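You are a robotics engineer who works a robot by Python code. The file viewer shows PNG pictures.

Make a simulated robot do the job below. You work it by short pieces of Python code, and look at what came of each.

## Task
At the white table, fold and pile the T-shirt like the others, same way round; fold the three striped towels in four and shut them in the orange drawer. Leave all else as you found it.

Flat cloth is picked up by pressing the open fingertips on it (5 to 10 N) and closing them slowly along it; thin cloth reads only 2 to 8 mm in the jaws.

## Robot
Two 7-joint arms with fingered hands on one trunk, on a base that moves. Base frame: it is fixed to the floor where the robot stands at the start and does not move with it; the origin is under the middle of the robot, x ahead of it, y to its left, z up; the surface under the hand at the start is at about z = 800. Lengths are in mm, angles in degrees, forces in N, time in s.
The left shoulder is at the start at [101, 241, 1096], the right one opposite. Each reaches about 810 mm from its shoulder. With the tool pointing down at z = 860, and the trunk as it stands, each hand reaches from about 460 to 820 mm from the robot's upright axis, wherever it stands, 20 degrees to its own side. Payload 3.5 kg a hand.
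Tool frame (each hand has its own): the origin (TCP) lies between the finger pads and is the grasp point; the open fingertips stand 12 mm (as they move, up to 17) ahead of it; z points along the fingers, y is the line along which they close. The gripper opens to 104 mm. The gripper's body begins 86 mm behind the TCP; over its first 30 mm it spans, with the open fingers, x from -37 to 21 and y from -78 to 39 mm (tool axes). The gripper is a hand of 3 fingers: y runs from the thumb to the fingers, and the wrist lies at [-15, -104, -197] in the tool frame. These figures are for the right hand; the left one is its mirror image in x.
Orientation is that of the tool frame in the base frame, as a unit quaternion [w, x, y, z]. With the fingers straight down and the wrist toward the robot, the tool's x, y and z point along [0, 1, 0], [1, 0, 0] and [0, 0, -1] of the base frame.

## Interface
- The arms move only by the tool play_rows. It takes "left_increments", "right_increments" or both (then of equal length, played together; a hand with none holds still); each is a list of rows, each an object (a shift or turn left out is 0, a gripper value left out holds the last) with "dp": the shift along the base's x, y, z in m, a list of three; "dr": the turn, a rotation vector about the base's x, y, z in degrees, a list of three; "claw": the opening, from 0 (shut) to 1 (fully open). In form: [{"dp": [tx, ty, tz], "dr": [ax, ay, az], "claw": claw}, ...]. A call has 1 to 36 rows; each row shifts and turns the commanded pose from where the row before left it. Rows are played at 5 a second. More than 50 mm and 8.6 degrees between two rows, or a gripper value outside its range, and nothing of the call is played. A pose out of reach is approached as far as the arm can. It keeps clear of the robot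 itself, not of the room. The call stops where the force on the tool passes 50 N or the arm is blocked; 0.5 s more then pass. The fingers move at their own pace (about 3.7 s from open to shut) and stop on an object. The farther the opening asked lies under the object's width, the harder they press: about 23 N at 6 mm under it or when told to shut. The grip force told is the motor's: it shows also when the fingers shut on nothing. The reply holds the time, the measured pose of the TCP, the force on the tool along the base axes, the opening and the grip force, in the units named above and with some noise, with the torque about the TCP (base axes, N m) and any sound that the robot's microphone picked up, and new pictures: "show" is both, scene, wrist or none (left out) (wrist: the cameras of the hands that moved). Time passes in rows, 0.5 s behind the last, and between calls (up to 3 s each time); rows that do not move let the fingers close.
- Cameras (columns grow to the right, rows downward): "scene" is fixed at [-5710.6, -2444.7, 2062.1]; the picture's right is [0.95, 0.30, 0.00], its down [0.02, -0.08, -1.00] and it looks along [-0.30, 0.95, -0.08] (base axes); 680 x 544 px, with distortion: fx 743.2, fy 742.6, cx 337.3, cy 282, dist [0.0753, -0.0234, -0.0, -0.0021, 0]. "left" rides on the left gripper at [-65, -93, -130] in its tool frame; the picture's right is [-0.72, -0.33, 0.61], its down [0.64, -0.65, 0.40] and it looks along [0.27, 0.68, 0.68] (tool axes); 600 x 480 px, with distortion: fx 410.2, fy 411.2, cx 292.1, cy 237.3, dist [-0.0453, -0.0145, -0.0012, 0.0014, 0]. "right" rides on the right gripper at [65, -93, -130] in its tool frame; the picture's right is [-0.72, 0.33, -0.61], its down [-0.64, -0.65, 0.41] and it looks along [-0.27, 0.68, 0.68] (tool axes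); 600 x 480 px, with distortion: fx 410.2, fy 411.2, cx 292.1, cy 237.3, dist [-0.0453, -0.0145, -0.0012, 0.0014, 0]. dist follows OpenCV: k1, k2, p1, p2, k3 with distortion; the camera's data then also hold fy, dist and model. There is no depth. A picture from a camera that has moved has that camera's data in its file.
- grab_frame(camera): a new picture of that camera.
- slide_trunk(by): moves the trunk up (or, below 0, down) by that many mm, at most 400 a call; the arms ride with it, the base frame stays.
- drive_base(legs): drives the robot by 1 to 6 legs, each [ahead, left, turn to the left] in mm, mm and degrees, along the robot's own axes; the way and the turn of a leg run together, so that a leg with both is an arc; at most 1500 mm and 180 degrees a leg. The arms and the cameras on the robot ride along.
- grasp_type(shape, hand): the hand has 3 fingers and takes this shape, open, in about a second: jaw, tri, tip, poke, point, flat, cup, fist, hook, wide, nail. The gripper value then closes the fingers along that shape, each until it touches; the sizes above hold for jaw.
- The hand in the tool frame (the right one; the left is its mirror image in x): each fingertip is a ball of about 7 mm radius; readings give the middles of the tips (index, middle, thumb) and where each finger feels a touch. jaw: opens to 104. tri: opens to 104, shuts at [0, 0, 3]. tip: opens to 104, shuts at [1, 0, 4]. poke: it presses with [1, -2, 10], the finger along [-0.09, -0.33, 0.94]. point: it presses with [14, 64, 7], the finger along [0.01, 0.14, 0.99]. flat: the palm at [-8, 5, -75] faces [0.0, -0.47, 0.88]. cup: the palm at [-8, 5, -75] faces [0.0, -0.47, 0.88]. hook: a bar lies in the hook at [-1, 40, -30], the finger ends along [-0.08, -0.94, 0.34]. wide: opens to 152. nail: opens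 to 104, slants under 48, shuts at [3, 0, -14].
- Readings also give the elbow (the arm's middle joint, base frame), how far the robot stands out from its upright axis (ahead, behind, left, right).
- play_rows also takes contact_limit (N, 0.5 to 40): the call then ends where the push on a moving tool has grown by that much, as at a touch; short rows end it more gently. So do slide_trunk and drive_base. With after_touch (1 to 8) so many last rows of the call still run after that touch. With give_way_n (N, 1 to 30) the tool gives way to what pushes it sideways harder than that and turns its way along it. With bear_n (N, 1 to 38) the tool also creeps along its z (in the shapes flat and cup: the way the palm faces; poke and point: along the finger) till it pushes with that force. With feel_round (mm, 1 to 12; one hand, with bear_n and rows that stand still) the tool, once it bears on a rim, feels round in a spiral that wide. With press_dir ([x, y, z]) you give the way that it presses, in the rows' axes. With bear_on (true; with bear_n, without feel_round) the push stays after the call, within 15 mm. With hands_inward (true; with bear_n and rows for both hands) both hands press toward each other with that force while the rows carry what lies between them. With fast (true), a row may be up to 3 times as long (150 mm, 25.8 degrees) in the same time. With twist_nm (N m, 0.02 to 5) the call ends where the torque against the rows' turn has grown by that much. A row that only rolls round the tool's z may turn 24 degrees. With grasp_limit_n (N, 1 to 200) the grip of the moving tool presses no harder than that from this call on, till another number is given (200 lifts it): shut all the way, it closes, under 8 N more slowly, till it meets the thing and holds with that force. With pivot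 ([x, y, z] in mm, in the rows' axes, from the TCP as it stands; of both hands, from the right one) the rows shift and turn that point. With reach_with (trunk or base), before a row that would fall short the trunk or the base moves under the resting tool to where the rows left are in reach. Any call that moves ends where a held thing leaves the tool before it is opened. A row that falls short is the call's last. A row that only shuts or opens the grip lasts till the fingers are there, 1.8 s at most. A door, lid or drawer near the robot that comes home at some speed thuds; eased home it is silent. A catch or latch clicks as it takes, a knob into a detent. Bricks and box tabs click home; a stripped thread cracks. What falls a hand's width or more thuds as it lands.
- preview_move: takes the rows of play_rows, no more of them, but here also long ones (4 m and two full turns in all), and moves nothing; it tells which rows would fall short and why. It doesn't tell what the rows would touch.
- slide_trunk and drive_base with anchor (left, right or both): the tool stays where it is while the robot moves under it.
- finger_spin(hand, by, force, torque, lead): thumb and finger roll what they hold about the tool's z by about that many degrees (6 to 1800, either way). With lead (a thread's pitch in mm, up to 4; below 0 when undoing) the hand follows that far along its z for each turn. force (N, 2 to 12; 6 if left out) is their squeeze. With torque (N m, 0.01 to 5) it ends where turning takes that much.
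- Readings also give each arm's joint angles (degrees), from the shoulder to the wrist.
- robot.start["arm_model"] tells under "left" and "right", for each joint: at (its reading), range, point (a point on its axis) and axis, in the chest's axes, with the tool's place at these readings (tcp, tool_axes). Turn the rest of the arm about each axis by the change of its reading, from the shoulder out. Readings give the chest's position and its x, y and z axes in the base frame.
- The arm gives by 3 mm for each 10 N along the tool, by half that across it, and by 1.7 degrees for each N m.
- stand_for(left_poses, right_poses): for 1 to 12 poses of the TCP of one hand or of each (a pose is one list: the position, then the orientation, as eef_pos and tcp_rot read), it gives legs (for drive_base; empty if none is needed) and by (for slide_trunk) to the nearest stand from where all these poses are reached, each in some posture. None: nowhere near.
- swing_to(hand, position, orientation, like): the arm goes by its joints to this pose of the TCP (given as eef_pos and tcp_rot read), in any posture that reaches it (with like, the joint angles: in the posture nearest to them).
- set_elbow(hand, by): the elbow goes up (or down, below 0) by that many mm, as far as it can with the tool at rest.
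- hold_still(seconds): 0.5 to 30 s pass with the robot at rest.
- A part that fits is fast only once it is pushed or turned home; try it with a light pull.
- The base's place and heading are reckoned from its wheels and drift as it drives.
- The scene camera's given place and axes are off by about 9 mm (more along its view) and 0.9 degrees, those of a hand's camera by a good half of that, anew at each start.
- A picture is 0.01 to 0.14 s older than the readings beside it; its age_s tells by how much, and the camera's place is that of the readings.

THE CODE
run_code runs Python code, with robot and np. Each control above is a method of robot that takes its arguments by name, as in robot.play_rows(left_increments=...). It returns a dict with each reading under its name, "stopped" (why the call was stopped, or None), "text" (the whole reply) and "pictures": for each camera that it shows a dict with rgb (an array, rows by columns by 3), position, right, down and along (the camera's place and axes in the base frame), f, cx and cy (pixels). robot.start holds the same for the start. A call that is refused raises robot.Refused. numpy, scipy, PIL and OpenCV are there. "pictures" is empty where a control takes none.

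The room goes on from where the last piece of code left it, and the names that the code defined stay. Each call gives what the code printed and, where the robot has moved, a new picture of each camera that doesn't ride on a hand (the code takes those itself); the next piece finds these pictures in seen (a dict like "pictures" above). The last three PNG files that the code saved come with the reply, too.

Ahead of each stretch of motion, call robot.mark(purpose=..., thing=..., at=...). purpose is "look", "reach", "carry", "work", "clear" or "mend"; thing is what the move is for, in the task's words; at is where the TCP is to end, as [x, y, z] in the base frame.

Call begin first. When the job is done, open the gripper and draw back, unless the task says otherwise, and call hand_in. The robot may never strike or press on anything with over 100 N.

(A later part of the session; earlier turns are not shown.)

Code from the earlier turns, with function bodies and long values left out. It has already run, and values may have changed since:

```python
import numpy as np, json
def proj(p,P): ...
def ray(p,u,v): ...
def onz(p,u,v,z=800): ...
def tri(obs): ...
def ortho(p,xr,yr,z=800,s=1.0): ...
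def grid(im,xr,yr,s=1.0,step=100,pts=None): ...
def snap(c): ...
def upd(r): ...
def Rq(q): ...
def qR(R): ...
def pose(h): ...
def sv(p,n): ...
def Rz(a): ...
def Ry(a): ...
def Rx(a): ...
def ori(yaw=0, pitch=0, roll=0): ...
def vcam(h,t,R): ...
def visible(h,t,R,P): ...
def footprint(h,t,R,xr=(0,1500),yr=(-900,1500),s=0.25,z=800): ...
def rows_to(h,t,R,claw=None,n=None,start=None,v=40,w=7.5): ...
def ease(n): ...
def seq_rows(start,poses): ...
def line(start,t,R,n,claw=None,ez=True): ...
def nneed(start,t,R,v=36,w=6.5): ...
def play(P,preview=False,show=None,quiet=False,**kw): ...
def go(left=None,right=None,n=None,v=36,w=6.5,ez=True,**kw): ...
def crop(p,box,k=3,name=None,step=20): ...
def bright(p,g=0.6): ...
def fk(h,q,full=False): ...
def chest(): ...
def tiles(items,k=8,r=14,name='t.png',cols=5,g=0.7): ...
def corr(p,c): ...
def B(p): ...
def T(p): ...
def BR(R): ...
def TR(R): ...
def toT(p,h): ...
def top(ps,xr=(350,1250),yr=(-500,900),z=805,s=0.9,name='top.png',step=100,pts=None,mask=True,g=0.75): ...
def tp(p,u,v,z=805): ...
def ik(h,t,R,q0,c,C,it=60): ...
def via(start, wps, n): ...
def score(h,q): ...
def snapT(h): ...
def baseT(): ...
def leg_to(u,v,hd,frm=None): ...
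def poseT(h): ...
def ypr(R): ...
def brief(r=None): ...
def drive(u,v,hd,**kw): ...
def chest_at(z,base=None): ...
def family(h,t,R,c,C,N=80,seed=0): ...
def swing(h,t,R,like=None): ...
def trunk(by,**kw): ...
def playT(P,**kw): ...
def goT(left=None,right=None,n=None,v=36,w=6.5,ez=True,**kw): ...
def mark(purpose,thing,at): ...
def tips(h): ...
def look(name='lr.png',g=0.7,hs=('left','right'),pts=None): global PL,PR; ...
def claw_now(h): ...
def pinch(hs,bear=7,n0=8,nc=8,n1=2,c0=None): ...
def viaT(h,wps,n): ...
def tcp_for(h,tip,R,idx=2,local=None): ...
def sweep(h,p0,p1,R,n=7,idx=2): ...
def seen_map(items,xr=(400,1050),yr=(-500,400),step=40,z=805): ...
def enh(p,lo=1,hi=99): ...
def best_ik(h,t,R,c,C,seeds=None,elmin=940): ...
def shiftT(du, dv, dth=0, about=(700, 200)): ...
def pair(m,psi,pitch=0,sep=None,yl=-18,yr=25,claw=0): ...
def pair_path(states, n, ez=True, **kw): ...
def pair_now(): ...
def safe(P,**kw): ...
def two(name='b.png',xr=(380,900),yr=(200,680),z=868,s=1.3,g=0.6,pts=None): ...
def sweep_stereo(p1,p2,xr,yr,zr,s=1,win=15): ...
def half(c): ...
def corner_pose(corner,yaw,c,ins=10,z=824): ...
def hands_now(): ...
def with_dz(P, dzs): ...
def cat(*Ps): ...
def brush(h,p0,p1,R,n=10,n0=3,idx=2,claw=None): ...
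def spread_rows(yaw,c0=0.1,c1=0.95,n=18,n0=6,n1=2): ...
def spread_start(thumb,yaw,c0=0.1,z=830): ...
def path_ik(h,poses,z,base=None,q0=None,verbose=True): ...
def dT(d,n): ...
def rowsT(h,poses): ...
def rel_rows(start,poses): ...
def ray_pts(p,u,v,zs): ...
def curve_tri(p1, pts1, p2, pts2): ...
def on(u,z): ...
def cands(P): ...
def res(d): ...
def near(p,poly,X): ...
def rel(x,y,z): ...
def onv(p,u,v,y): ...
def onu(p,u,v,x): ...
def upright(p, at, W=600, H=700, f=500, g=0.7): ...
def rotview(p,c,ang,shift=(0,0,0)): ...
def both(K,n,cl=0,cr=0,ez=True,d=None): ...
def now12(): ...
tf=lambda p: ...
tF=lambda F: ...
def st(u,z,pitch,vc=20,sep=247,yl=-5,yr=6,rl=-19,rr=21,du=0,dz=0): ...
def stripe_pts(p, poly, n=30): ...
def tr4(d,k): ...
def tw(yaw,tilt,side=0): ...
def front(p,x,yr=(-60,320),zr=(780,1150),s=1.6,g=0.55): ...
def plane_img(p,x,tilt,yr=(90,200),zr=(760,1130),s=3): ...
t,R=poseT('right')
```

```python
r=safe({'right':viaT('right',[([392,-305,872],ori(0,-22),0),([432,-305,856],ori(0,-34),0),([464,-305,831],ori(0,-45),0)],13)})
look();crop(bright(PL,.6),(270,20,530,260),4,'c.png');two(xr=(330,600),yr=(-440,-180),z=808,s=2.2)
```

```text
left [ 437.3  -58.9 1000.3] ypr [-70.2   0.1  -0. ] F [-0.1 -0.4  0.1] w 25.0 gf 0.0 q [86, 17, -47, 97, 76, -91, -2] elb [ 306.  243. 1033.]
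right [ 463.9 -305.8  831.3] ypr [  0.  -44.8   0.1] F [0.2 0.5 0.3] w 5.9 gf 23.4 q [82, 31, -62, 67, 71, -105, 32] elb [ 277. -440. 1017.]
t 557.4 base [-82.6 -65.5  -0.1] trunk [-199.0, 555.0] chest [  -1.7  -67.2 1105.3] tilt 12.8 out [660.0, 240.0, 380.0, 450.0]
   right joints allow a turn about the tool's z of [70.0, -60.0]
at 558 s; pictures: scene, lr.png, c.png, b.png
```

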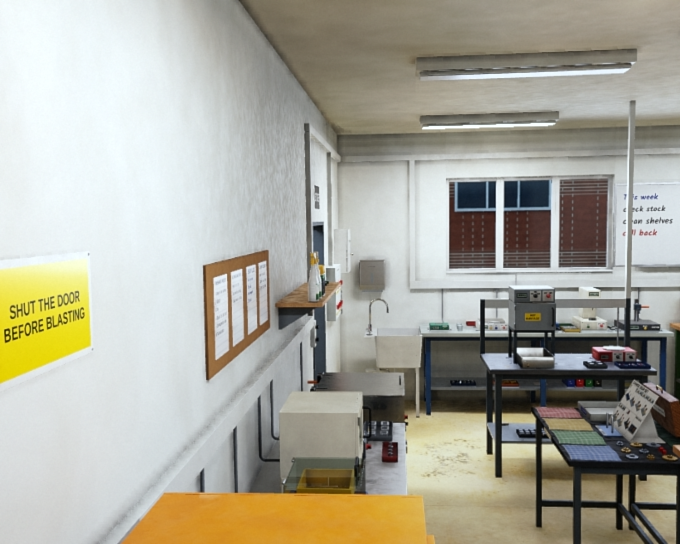

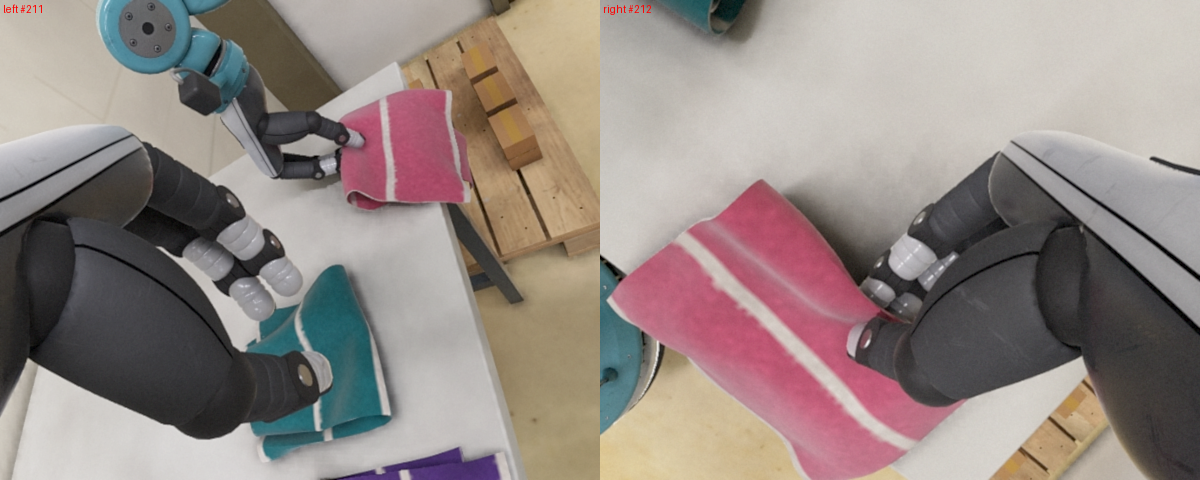

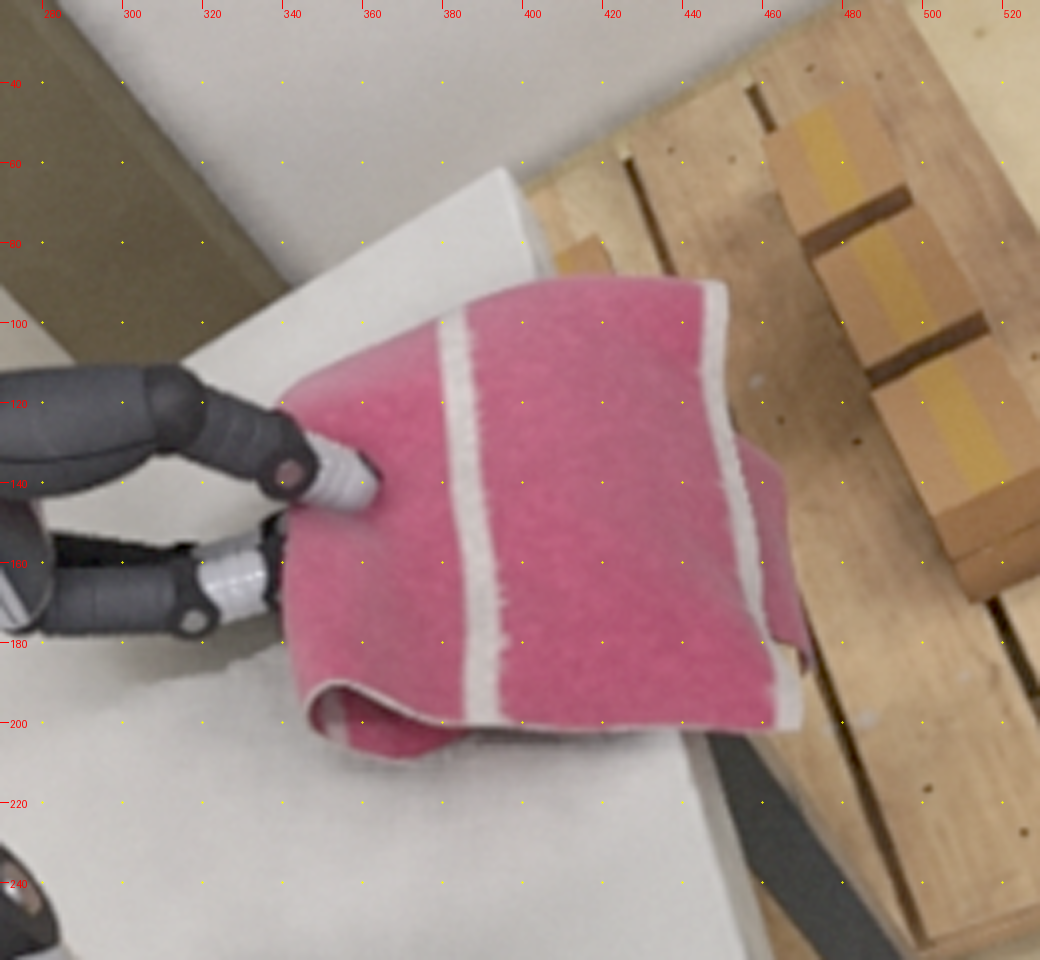

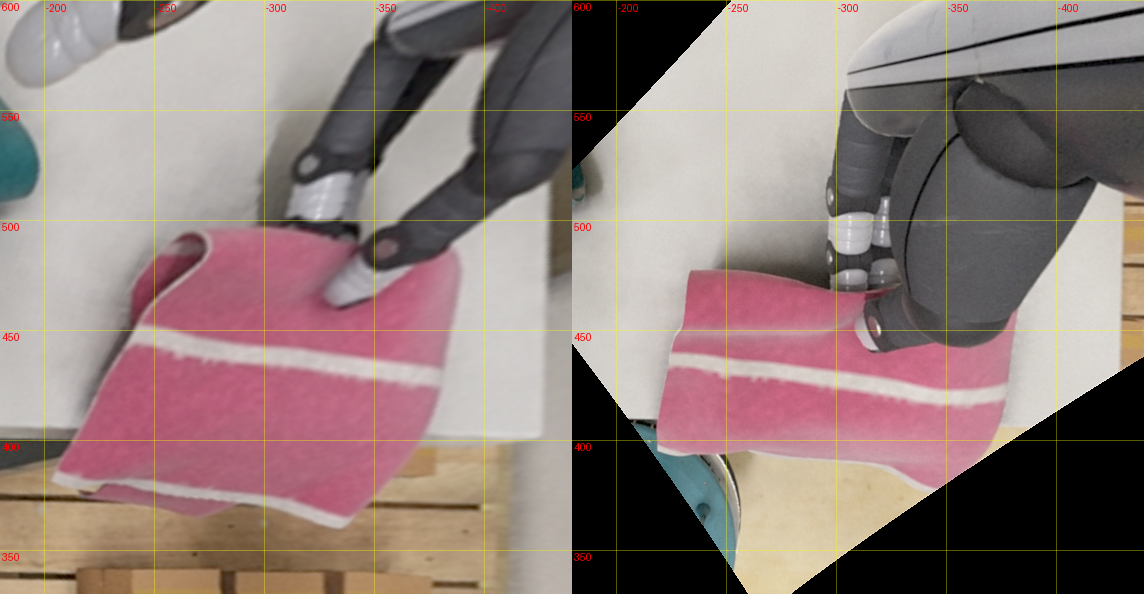

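```python
P=line(poseT('right'),[474,-305,829],ori(0,-45),3,0)
P+=line(P[-1],[481,-305,836],ori(0,-43),5,0.25,False)
P+=via(P[-1],[([506,-305,846],ori(0,-35),0.25),([520,-305,880],ori(0,-20),0.3),([470,-305,925],ori(0,5),0.4),([400,-300,925],ori(0,22),0.4)],18)
r=safe({'right':P})
look();crop(bright(PL,.6),(270,20,530,260),4,'c.png');two(xr=(330,600),yr=(-440,-180),z=808,s=2.2)
```

```text
NOT PLAYED: right hand would fall short: row 25, 26 (row 25: joint 4 at its end (1 is at the shoulder); short by 4.0 mm and 1.0 degrees; the last pose is in reach with the trunk moved by 50.0 mm; with reach_with the robot looks for a place from which the rows are in reach)
right fingertips at the last pose, as now bent (base frame): [[475.0, -211.0, 926.0], [480.0, -225.0, 926.0], [462.0, -221.0, 921.0]]
Traceback (most recent call last):
  File "code189", line 4, in <module>
    r=safe({'right':P})
  File "code50", line 28, in safe
    if 'every row' not in r['text']: print('NOT PLAYED:',r['text']);raise RuntimeError('out of reach')
                                                                    ^^^^^^^^^^^^^^^^^^^^^^^^^^^^^^^^^^
RuntimeError: out of reach
at 558 s; pictures: scene
```

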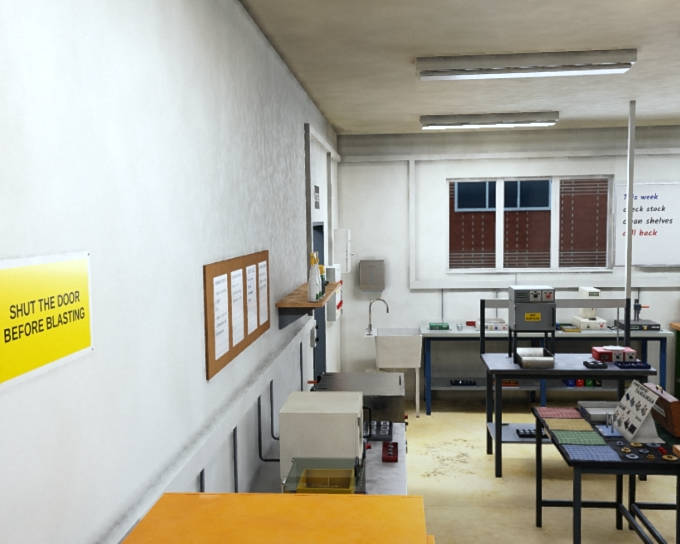

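```python
P=line(poseT('right'),[474,-305,829],ori(0,-45),3,0)
P+=line(P[-1],[481,-305,836],ori(0,-43),5,0.25,False)
P+=via(P[-1],[([506,-305,846],ori(0,-35),0.25),([520,-305,880],ori(0,-18),0.3),([490,-305,915],ori(0,12),0.4)],15)
r=safe({'right':P})
look();crop(bright(PL,.6),(270,20,530,260),4,'c.png');two(xr=(330,600),yr=(-440,-180),z=808,s=2.2)
```

```text
left [ 437.4  -58.8 1000.1] ypr [-70.2   0.1  -0. ] F [ 0.2 -0.1  0.3] w 25.0 gf 0.1 q [86, 17, -47, 97, 76, -91, -2] elb [ 306.  243. 1033.]
right [ 490.5 -304.2  914.5] ypr [-0.1 11.6  0.2] F [ 0.   0.  -0.3] w 40.5 gf 0.0 q [75, 56, -59, 122, 38, -79, 60] elb [ 193. -543. 1024.]
t 562.6 base [-82.5 -65.4  -0.1] trunk [-199.0, 555.0] chest [  -1.3  -67.2 1104.8] tilt 12.9 out [630.0, 240.0, 380.0, 550.0]
   right joints allow a turn about the tool's z of [110.0, -220.0]
at 563 s; pictures: scene, lr.png, c.png, b.png
```

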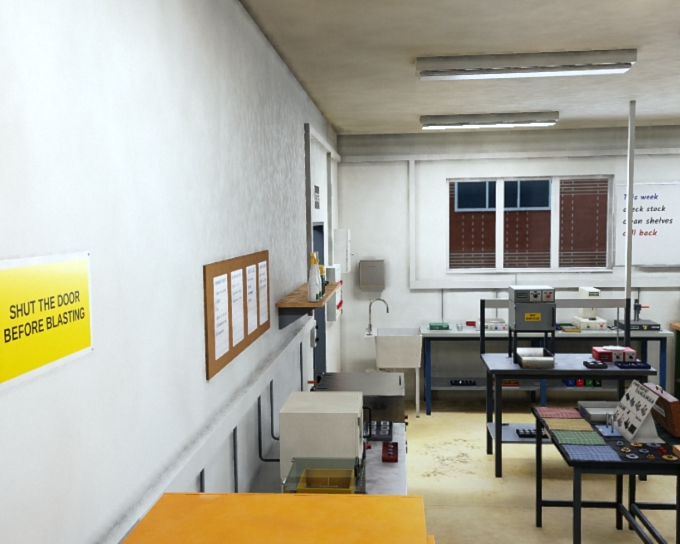

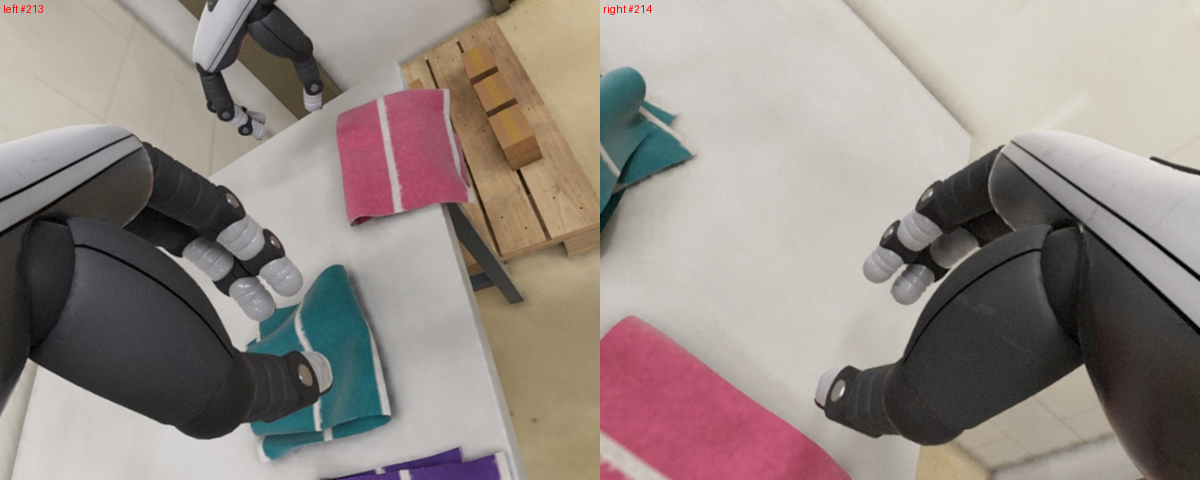

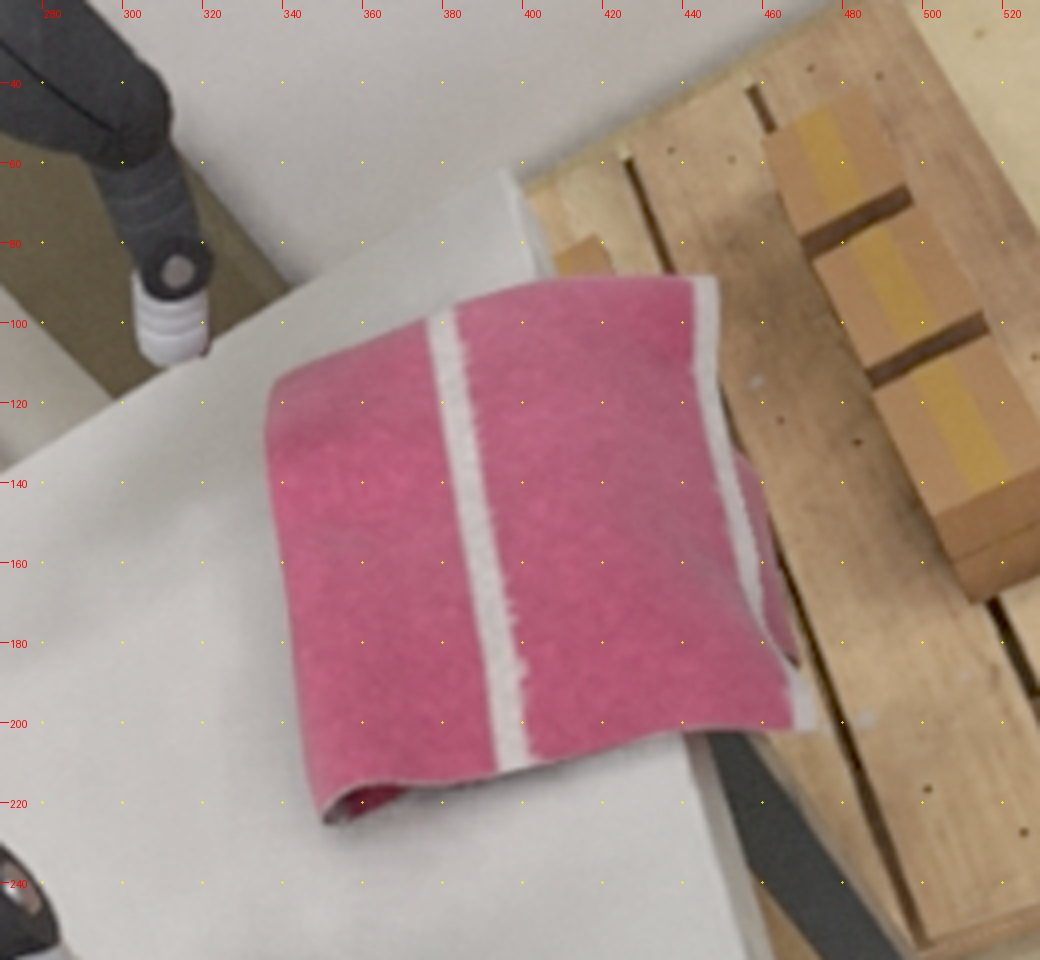

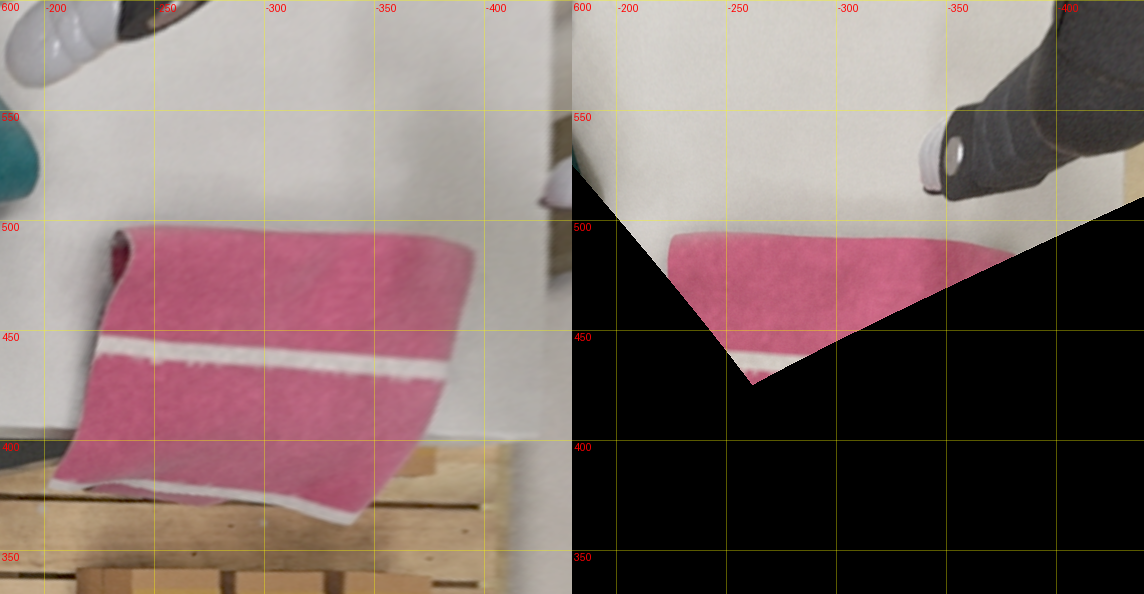

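```python
mark('reach','pink striped towel: its overhanging ends',[384,-300,798])
r=drive(-195,-65,0)
P=viaT('right',[([345,-300,880],ori(0,45),0.5),([335,-298,800],ori(0,85),0.5)],16)
Lp=line(poseT('left'),[420,-90,960],ori(-80,0),16,0.25)
r=playT({'right':P,'left':Lp},preview=True)
path_ik('right',[(q[0],q[1]) for q in P[::3]],1105)
```

```text
left [ 324.1  -57.7 1000.6] ypr [-70.1   0.1  -0. ] F [-0.3 -0.2  0. ] w 25.0 gf 0.0 q [86, 17, -47, 97, 76, -91, -2] elb [ 192.  244. 1033.]
right [ 377.3 -303.2  915.8] ypr [-0.  11.8  0.1] F [-0.5  0.4 -0.1] w 40.5 gf 0.0 q [75, 56, -59, 122, 38, -79, 60] elb [  80. -542. 1024.]
t 564.0 base [-192.9  -66.8   -0.1] trunk [-199.0, 555.0] chest [-114.7  -66.6 1104.9] tilt 12.8 out [630.0, 240.0, 380.0, 550.0]
every row is in reach
left fingertips at the last pose, as now bent (base frame): [[442.0, -29.0, 956.0], [457.0, -23.0, 956.0], [431.0, 11.0, 957.0]]
right fingertips at the last pose, as now bent (base frame): [[408.0, -222.0, 826.0], [412.0, -239.0, 827.0], [403.0, -229.0, 771.0]]
[ 374. -303.  913.] [-0. 15.  0.] err 0 [ 73.  57. -59. 126.  34. -78.  63.] [  75. -549. 1021.]
[ 361. -302.  902.] [-0. 27.  0.] err 0 [ 64.  62. -62. 134.  13. -73.  73.] [  45. -562. 1007.]
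[ 347. -300.  883.] [-0. 43.  0.] err 0 [ 49.  63. -66. 137. -23. -69.  87.] [  12. -565.  979.]
[ 338. -299.  854.] [ 0. 60.  0.] err 0 [ 37.  59. -70. 126. -61. -68. 105.] [ -10. -552.  941.]
[ 336. -298.  823.] [ 0. 75.  0.] err 0 [ 32.  51. -72. 108. -87. -75. 123.] [ -14. -524.  903.]
[ 335. -298.  800.] [ 0. 85.  0.] err 0 [  31.   43.  -74.   92. -100.  -83.  134.] [  -9. -494.  876.]
at 564 s; pictures: scene
```

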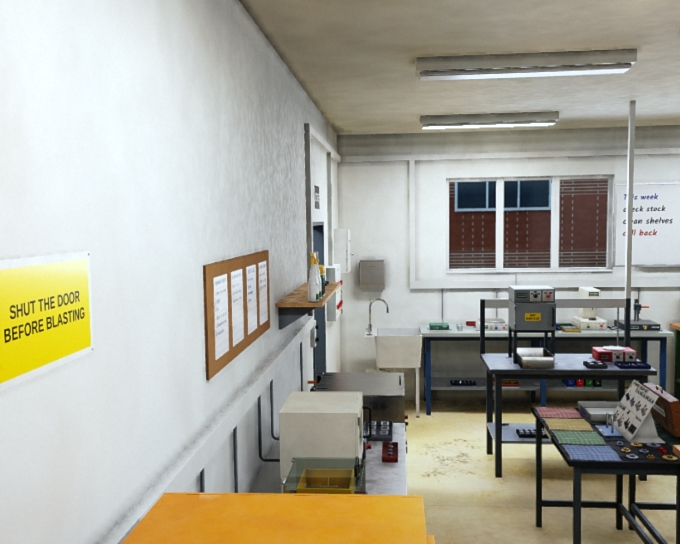

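```python
P=viaT('right',[([345,-300,880],ori(0,45),0.5),([338,-298,792],ori(0,92),0.5)],17)
r=safe({'right':P});look();crop(bright(PR,.55),(40,150,400,480),3,'c.png');crop(bright(PL,.6),(250,40,520,260),4,'a.png')
```

```text
left [ 324.1  -57.8 1000.2] ypr [-70.1   0.1  -0. ] F [-0.3 -0.1 -0.1] w 25.0 gf 0.0 q [86, 17, -47, 97, 76, -91, -2] elb [ 192.  244. 1033.]
right [ 337.6 -297.8  791.3] ypr [ 176.8   87.9 -176.6] F [ 0.4  1.8 -1.8] w 50.0 gf 0.0 q [34, 38, -76, 79, -105, -90, 140] elb [   3. -469.  864.]
t 567.8 base [-194.3  -66.     0.1] trunk [-199.0, 555.0] chest [-114.6  -66.7 1104.8] tilt 12.9 out [560.0, 240.0, 380.0, 480.0]
   right joints allow a turn about the tool's z of [50.0, -100.0]
at 568 s; pictures: scene, lr.png, c.png, a.png
```

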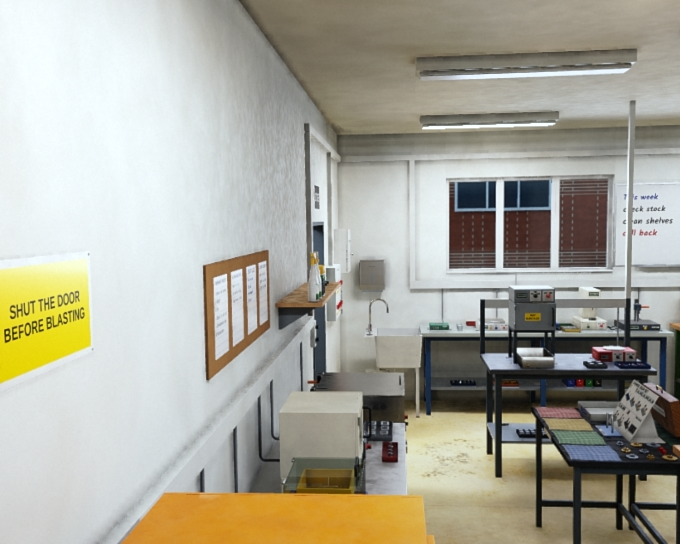

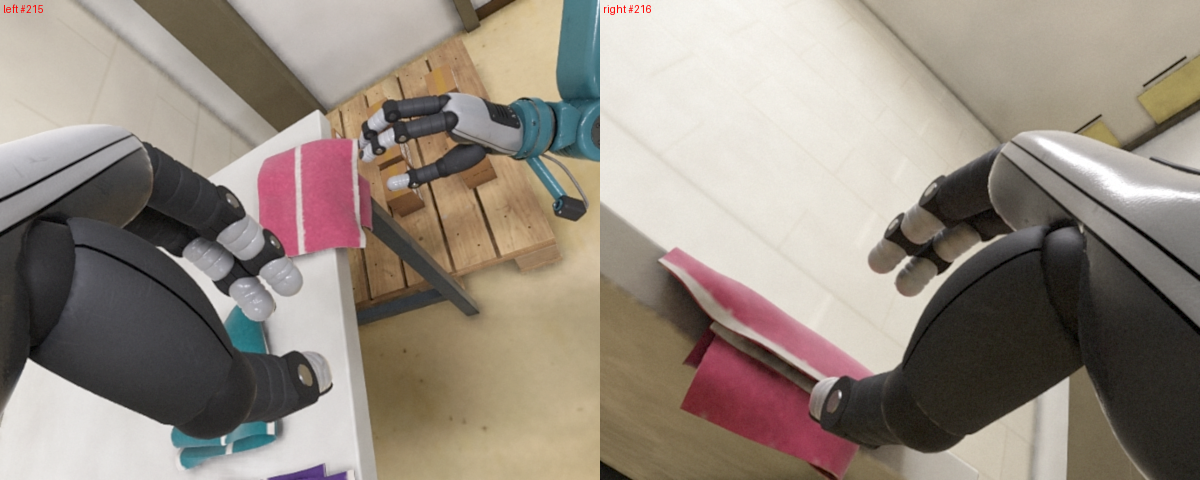

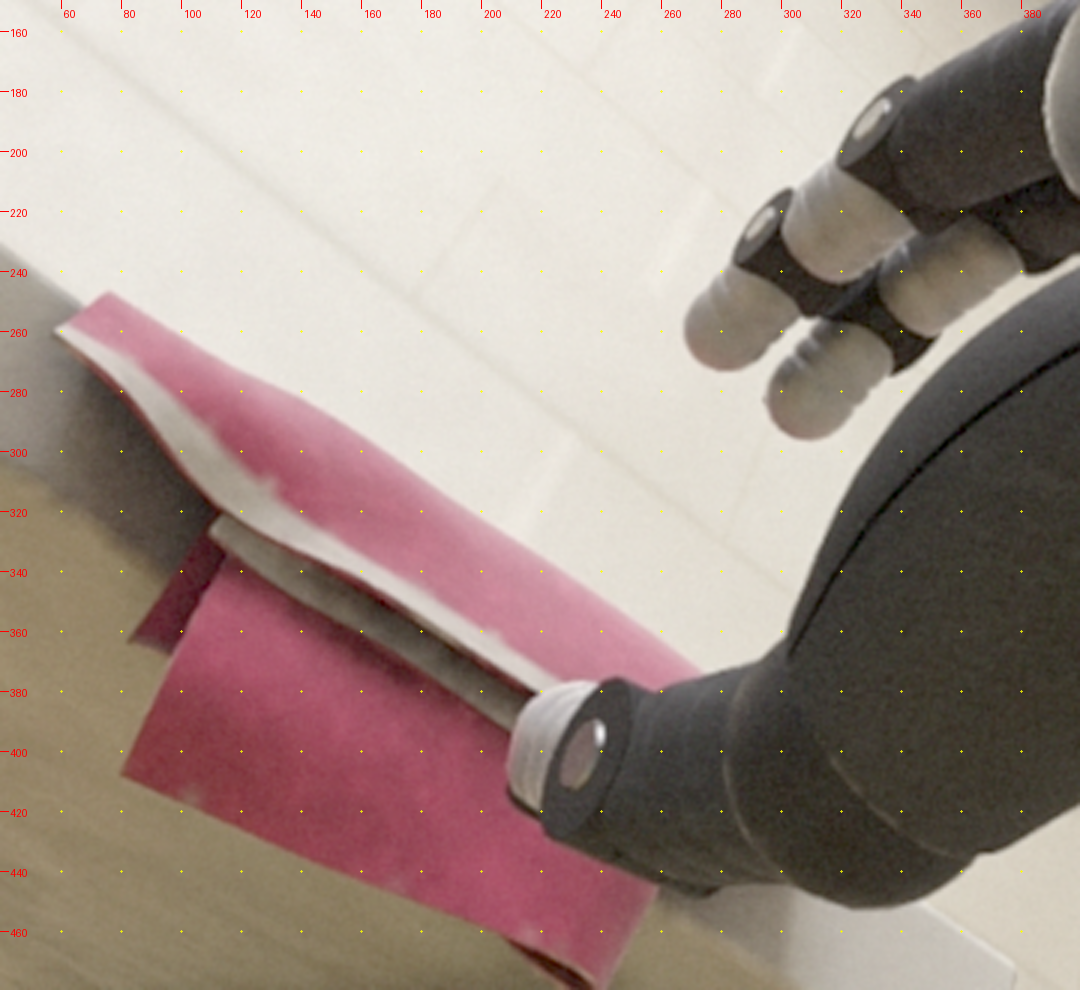

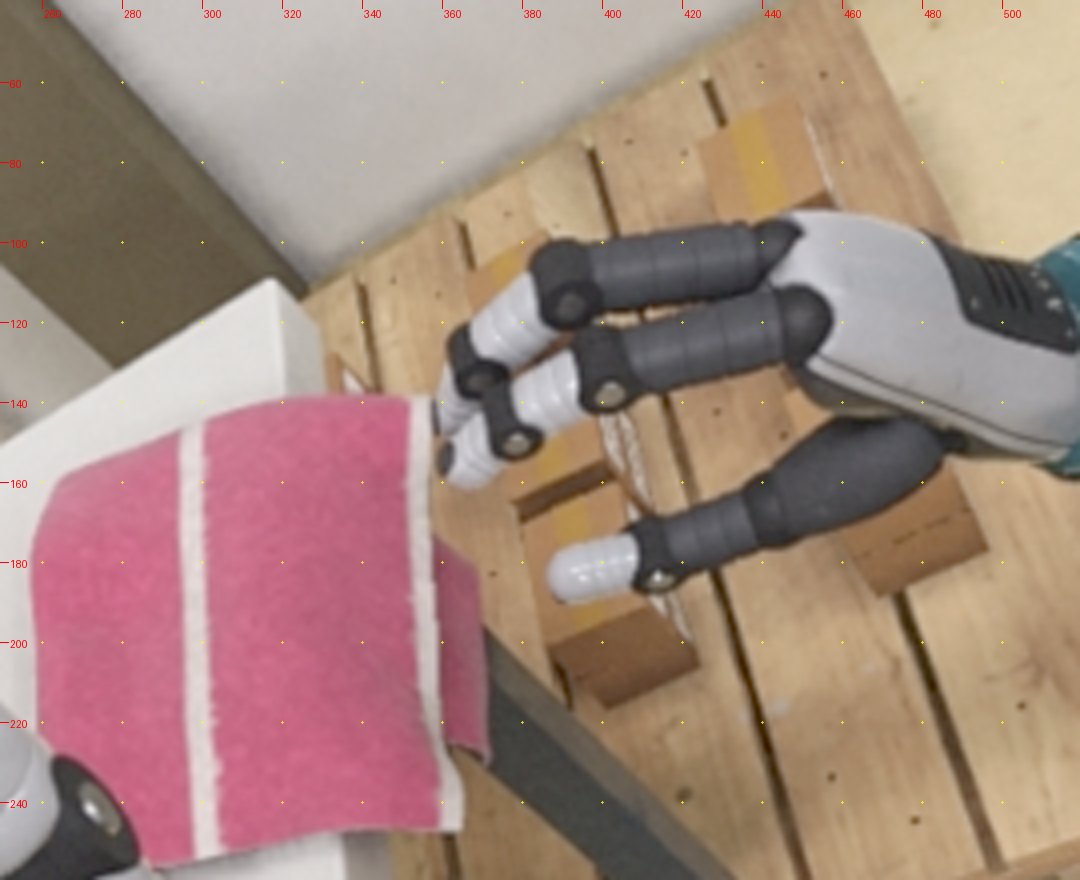

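```python
print('top corner',tri([(PL,364,247),(PR,58,260)]))
print('inner low corner',tri([(PL,371,230),(PR,80,408)]))
print('table corner',onz(PL,317,109,801).round(),tri([(PL,317,109),(PR,377,472)]))
print([onz(PL,u,v,801).round() for u,v in[(335,250),(352,420)]])
for uv in[(80,408),(140,435),(200,459),(238,478),(260,445),(83,364),(110,327),(210,393),(215,381)]:print(uv,onu(PR,*uv,392).round(),onu(PR,*uv,380).round())
for uv in[(0,231),(0,305),(80,338)]:print(uv,onu(PR,*uv,403).round())
```

```text
top corner (array([ 383.9, -217.2,  781.1]), [array([0.4, 1.5]), array([4.1, 0.6])])
inner low corner (array([ 389.3, -261.6,  740.3]), [array([0.3, 1.6]), array([ 5.1, -0.1])])
table corner [ 405. -437.  801.] (array([ 405.8, -438.5,  799.7]), [array([0.1, 0. ]), array([0., 0.])])
[array([ 408., -217.,  801.]), array([414., -52., 801.])]
(80, 408) [ 392. -260.  740.] [ 380. -259.  737.]
(140, 435) [ 392. -287.  743.] [ 380. -284.  740.]
(200, 459) [ 392. -317.  748.] [ 380. -311.  745.]
(238, 478) [ 392. -338.  750.] [ 380. -331.  746.]
(260, 445) [ 392. -343.  768.] [ 380. -336.  763.]
(83, 364) [ 392. -251.  754.] [ 380. -250.  751.]
(110, 327) [ 392. -251.  773.] [ 380. -250.  769.]
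(210, 393) [ 392. -307.  775.] [ 380. -302.  770.]
(215, 381) [ 392. -306.  782.] [ 380. -302.  776.]
(0, 231) [ 403. -188.  783.]
(0, 305) [ 403. -210.  758.]
(80, 338) [ 403. -244.  766.]
at 568 s; pictures: none, as the robot has not moved
```

```python
Rg=ori(0,100)
def th(u,z,c,v=-300): return (np.array([u,v,z])+Rg.apply([0,half(c),-3]),Rg,c)
P=line(poseT('right'),*th(362,723,.75)[:2],6,.75)
P+=line(P[-1],*th(403,731,.75)[:2],5,.75)
r=safe({'right':P},contact_limit=6);look('a.png');print(tips('right'))
W=[(403,731,.75),(397,739,.73),(390,745,.70),(382,750,.66),(375,756,.62),(370,763,.57),(367,771,.52),(369,779,.47)]
r=safe({'right':[th(*w) for w in W[1:]]});look();print(tips('right'))
crop(bright(PR,.55),(40,150,400,480),3,'c.png')
```

```text
left [ 324.1  -57.8 1000.2] ypr [-70.1   0.1  -0. ] F [-0.3 -0.2 -0.2] w 25.0 gf 0.1 q [86, 17, -47, 97, 76, -91, -2] elb [ 192.  244. 1033.]
right [ 392.5 -299.8  777.1] ypr [-178.    80.3  177.9] F [-0.1  2.1 -2.6] w 79.0 gf 0.0 q [41, 23, -74, 47, -108, -96, 157] elb [  48. -398.  849.]
t 571.1 base [-194.3  -66.     0.1] trunk [-199.0, 555.0] chest [-114.6  -66.7 1104.8] tilt 12.9 out [610.0, 240.0, 380.0, 400.0]
   right joints allow a turn about the tool's z of [20.0, -110.0]
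[[ 389.  -293.9  823.6]
 [ 388.8 -311.1  822.9]
 [ 403.4 -299.5  730.7]]
left [ 324.1  -57.8 1000.1] ypr [-70.1   0.1  -0. ] F [-0.1  0.   0.1] w 25.0 gf 0.1 q [86, 17, -47, 97, 76, -91, -2] elb [ 192.  244. 1033.]
right [ 360.  -300.2  809.9] ypr [ 179.3   79.9 -179.4] F [ 0.2  1.3 -3.4] w 48.5 gf 0.1 q [38, 33, -74, 69, -109, -94, 146] elb [  24. -447.  860.]
t 572.9 base [-194.3  -66.     0.1] trunk [-199.0, 555.0] chest [-114.6  -66.7 1104.8] tilt 12.9 out [580.0, 240.0, 380.0, 450.0]
   right joints allow a turn about the tool's z of [40.0, -110.0]
[[ 357.7 -294.6  841.6]
 [ 358.3 -311.5  842.2]
 [ 368.7 -300.5  778.8]]
at 573 s; pictures: scene, a.png, lr.png, c.png
```

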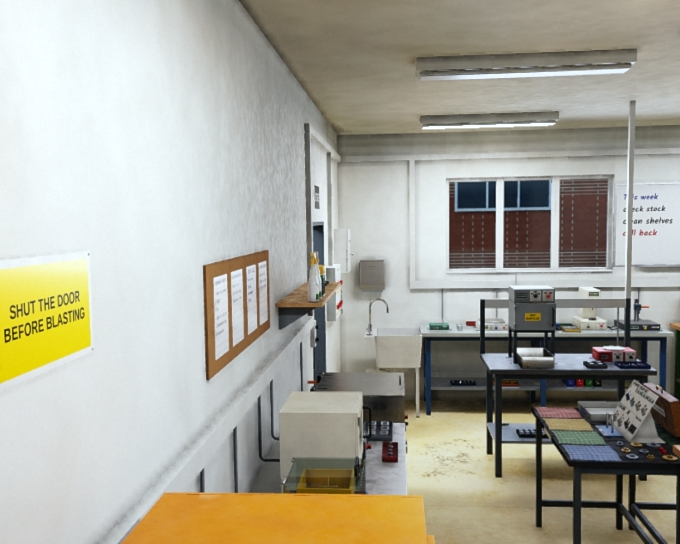

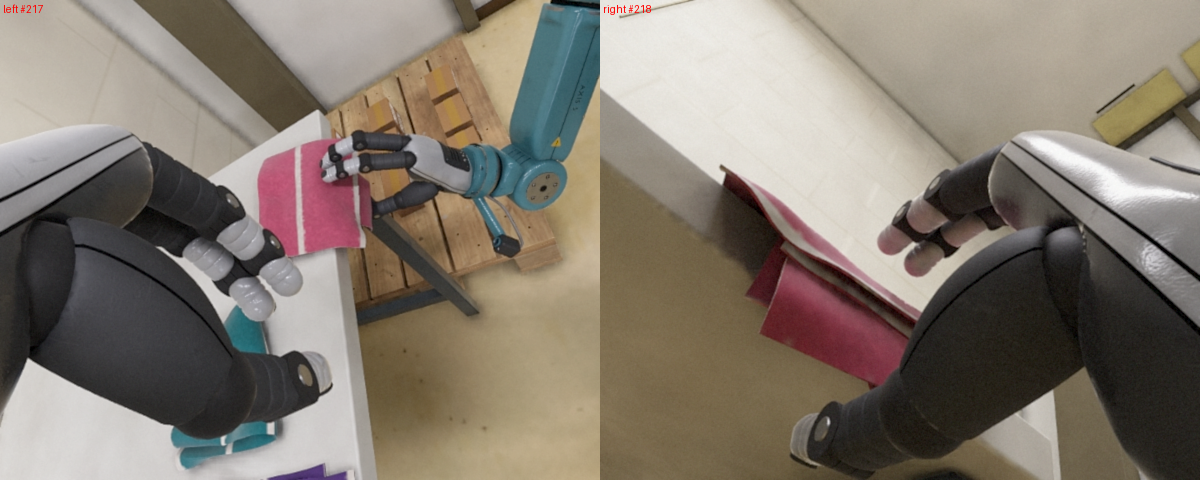

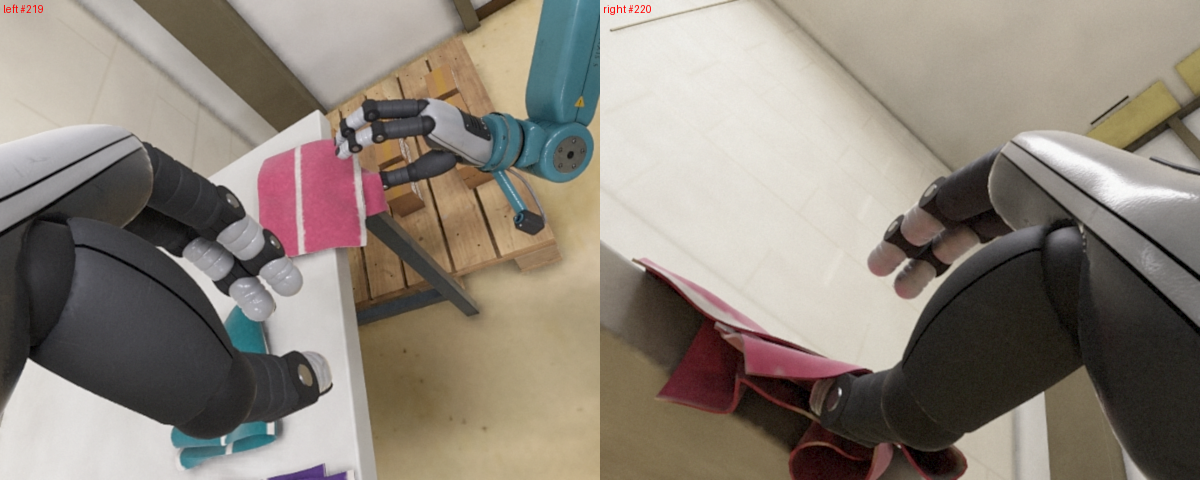

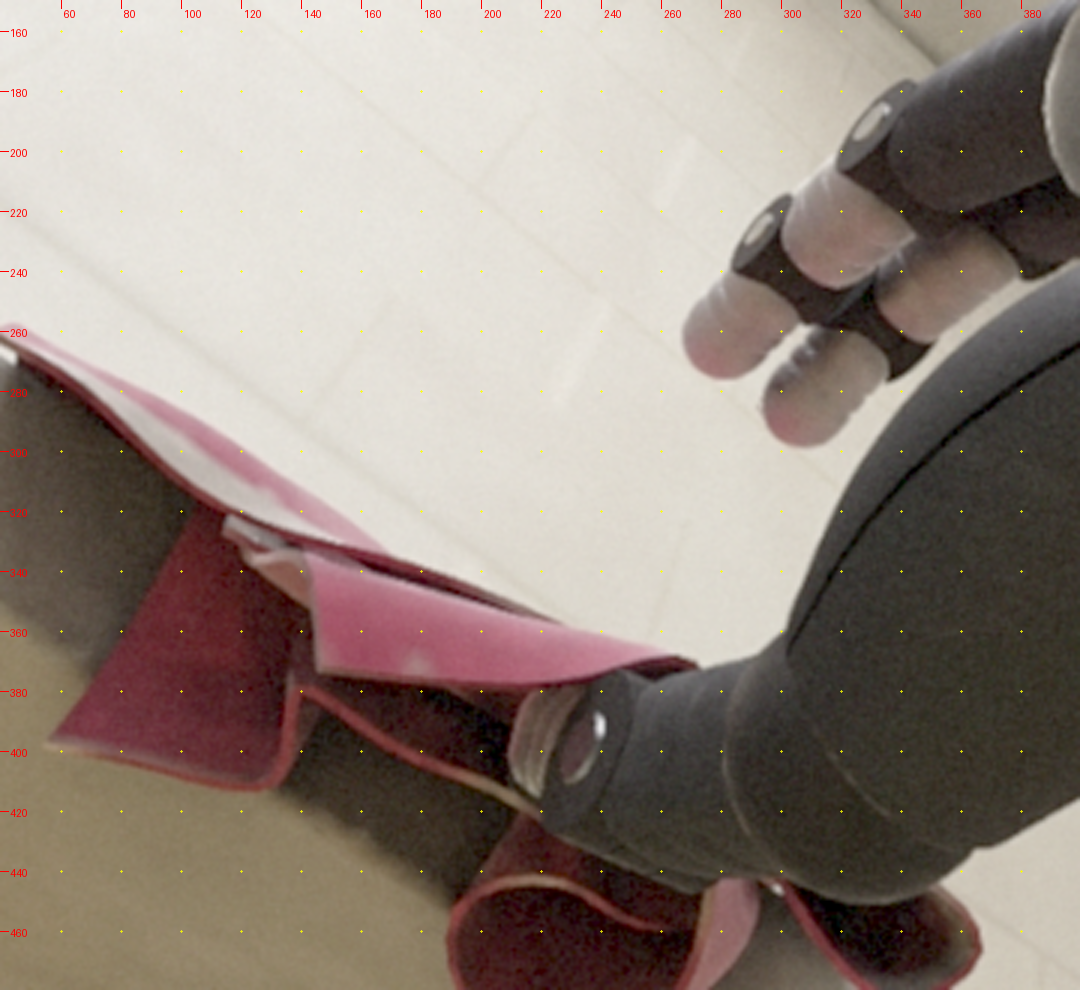

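```python
W=[(368,773,.5),(369,766,.55),(373,760,.58),(379,756,.6)]
r=safe({'right':[th(*w) for w in W]});look();print(tips('right'))
crop(bright(PR,.5),(40,230,400,480),3,'c.png')
```

```text
left [ 324.1  -57.8 1000.1] ypr [-70.1   0.1  -0. ] F [-0.3 -0.3  0.3] w 25.0 gf 0.2 q [86, 17, -47, 97, 76, -91, -2] elb [ 192.  244. 1033.]
right [ 369.3 -300.1  793.3] ypr [ 179.3   79.7 -179.3] F [-0.4  2.2 -2.4] w 60.9 gf 0.2 q [38, 29, -74, 60, -109, -95, 150] elb [  32. -429.  853.]
t 574.2 base [-194.3  -66.     0.1] trunk [-199.0, 555.0] chest [-114.6  -66.7 1104.8] tilt 12.9 out [580.0, 240.0, 380.0, 430.0]
   right joints allow a turn about the tool's z of [30.0, -110.0]
[[ 367.2 -294.5  831.4]
 [ 366.2 -311.8  831.5]
 [ 378.7 -300.4  756.1]]
at 574 s; pictures: scene, lr.png, c.png
```

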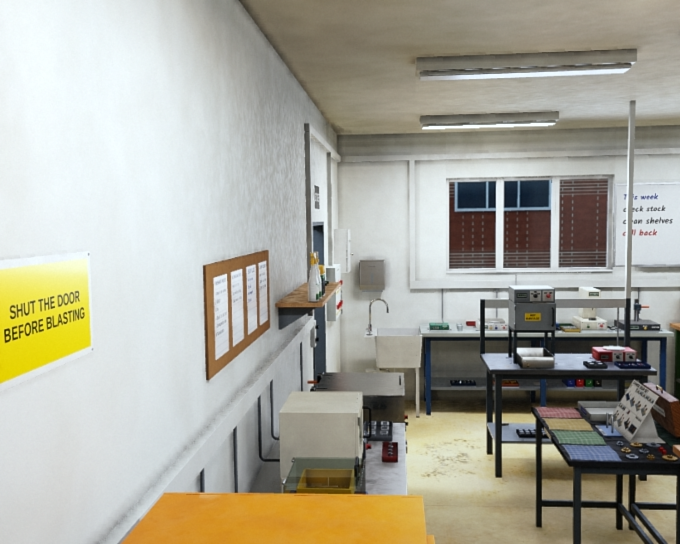

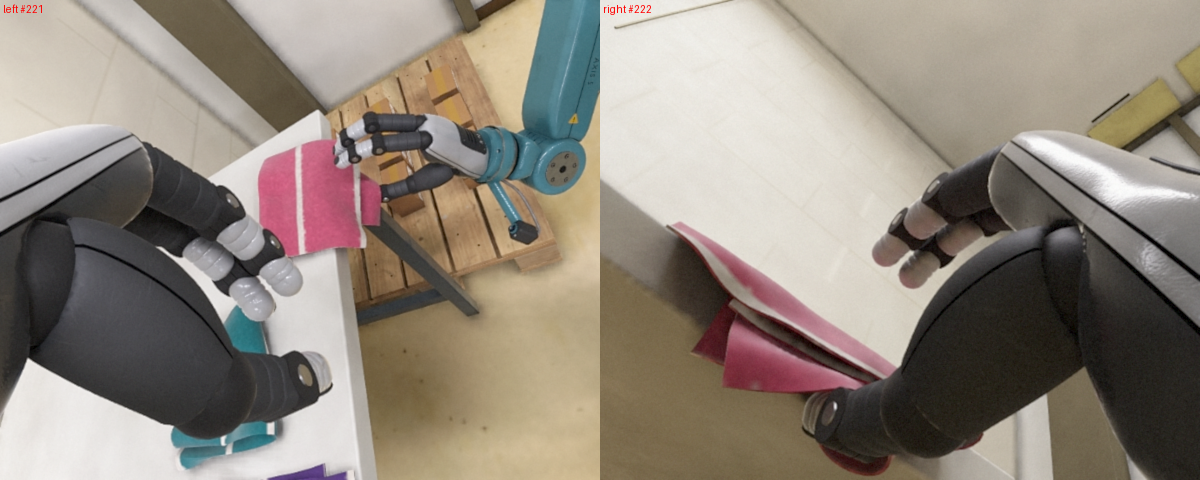

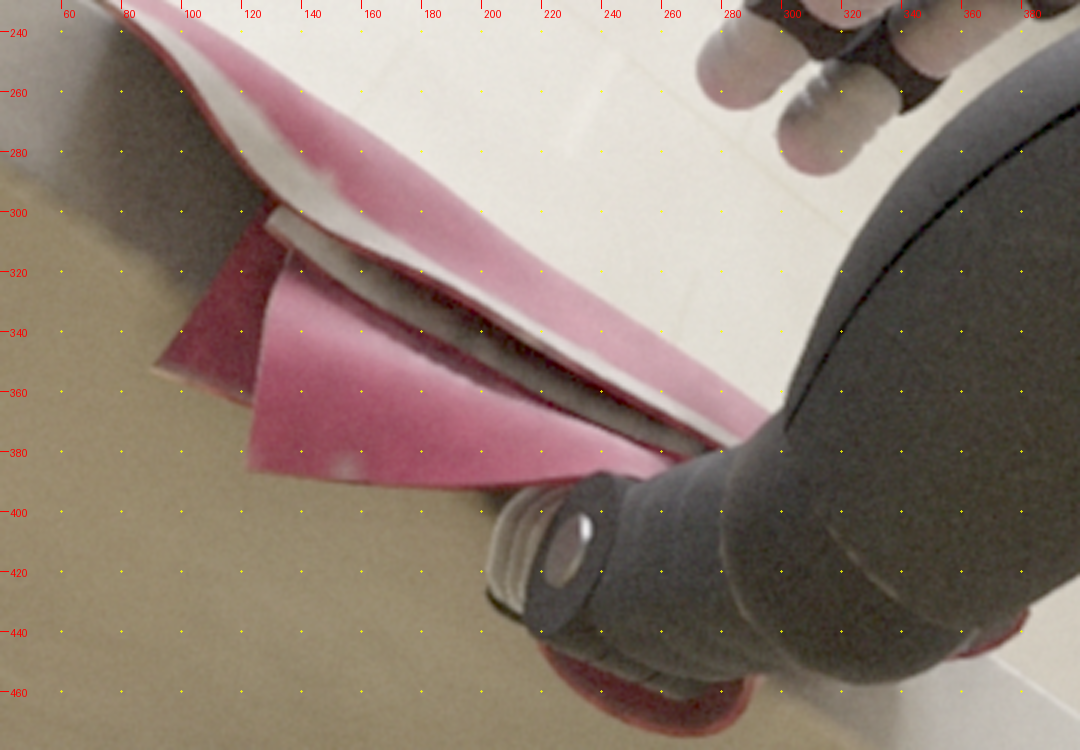

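```python
W=[(386,755,.6),(390,759,.58),(390,766,.54),(388,773,.49),(386,780,.43),(385,786,.38),(386,791,.33)]
r=safe({'right':[th(*w) for w in W]});look();print(tips('right'))
crop(bright(PR,.5),(40,230,400,480),3,'c.png');crop(bright(PL,.6),(250,100,450,270),5,'a.png')
```

```text
left [ 324.1  -57.8 1000.2] ypr [-70.1   0.1  -0. ] F [-0.3  0.2 -0.3] w 25.0 gf 0.1 q [86, 17, -47, 97, 76, -91, -2] elb [ 192.  244. 1033.]
right [ 379.1 -300.   814.9] ypr [ 178.6   80.3 -178.6] F [-0.2  1.9 -2.9] w 32.1 gf 0.0 q [39, 32, -74, 67, -108, -92, 147] elb [  33. -443.  862.]
t 576.3 base [-194.3  -66.     0.1] trunk [-199.0, 555.0] chest [-114.7  -66.7 1104.8] tilt 12.9 out [590.0, 240.0, 380.0, 450.0]
   right joints allow a turn about the tool's z of [40.0, -110.0]
[[ 378.6 -293.8  834.7]
 [ 377.8 -310.5  840. ]
 [ 384.7 -300.5  795.6]]
at 577 s; pictures: scene, lr.png, c.png, a.png
```

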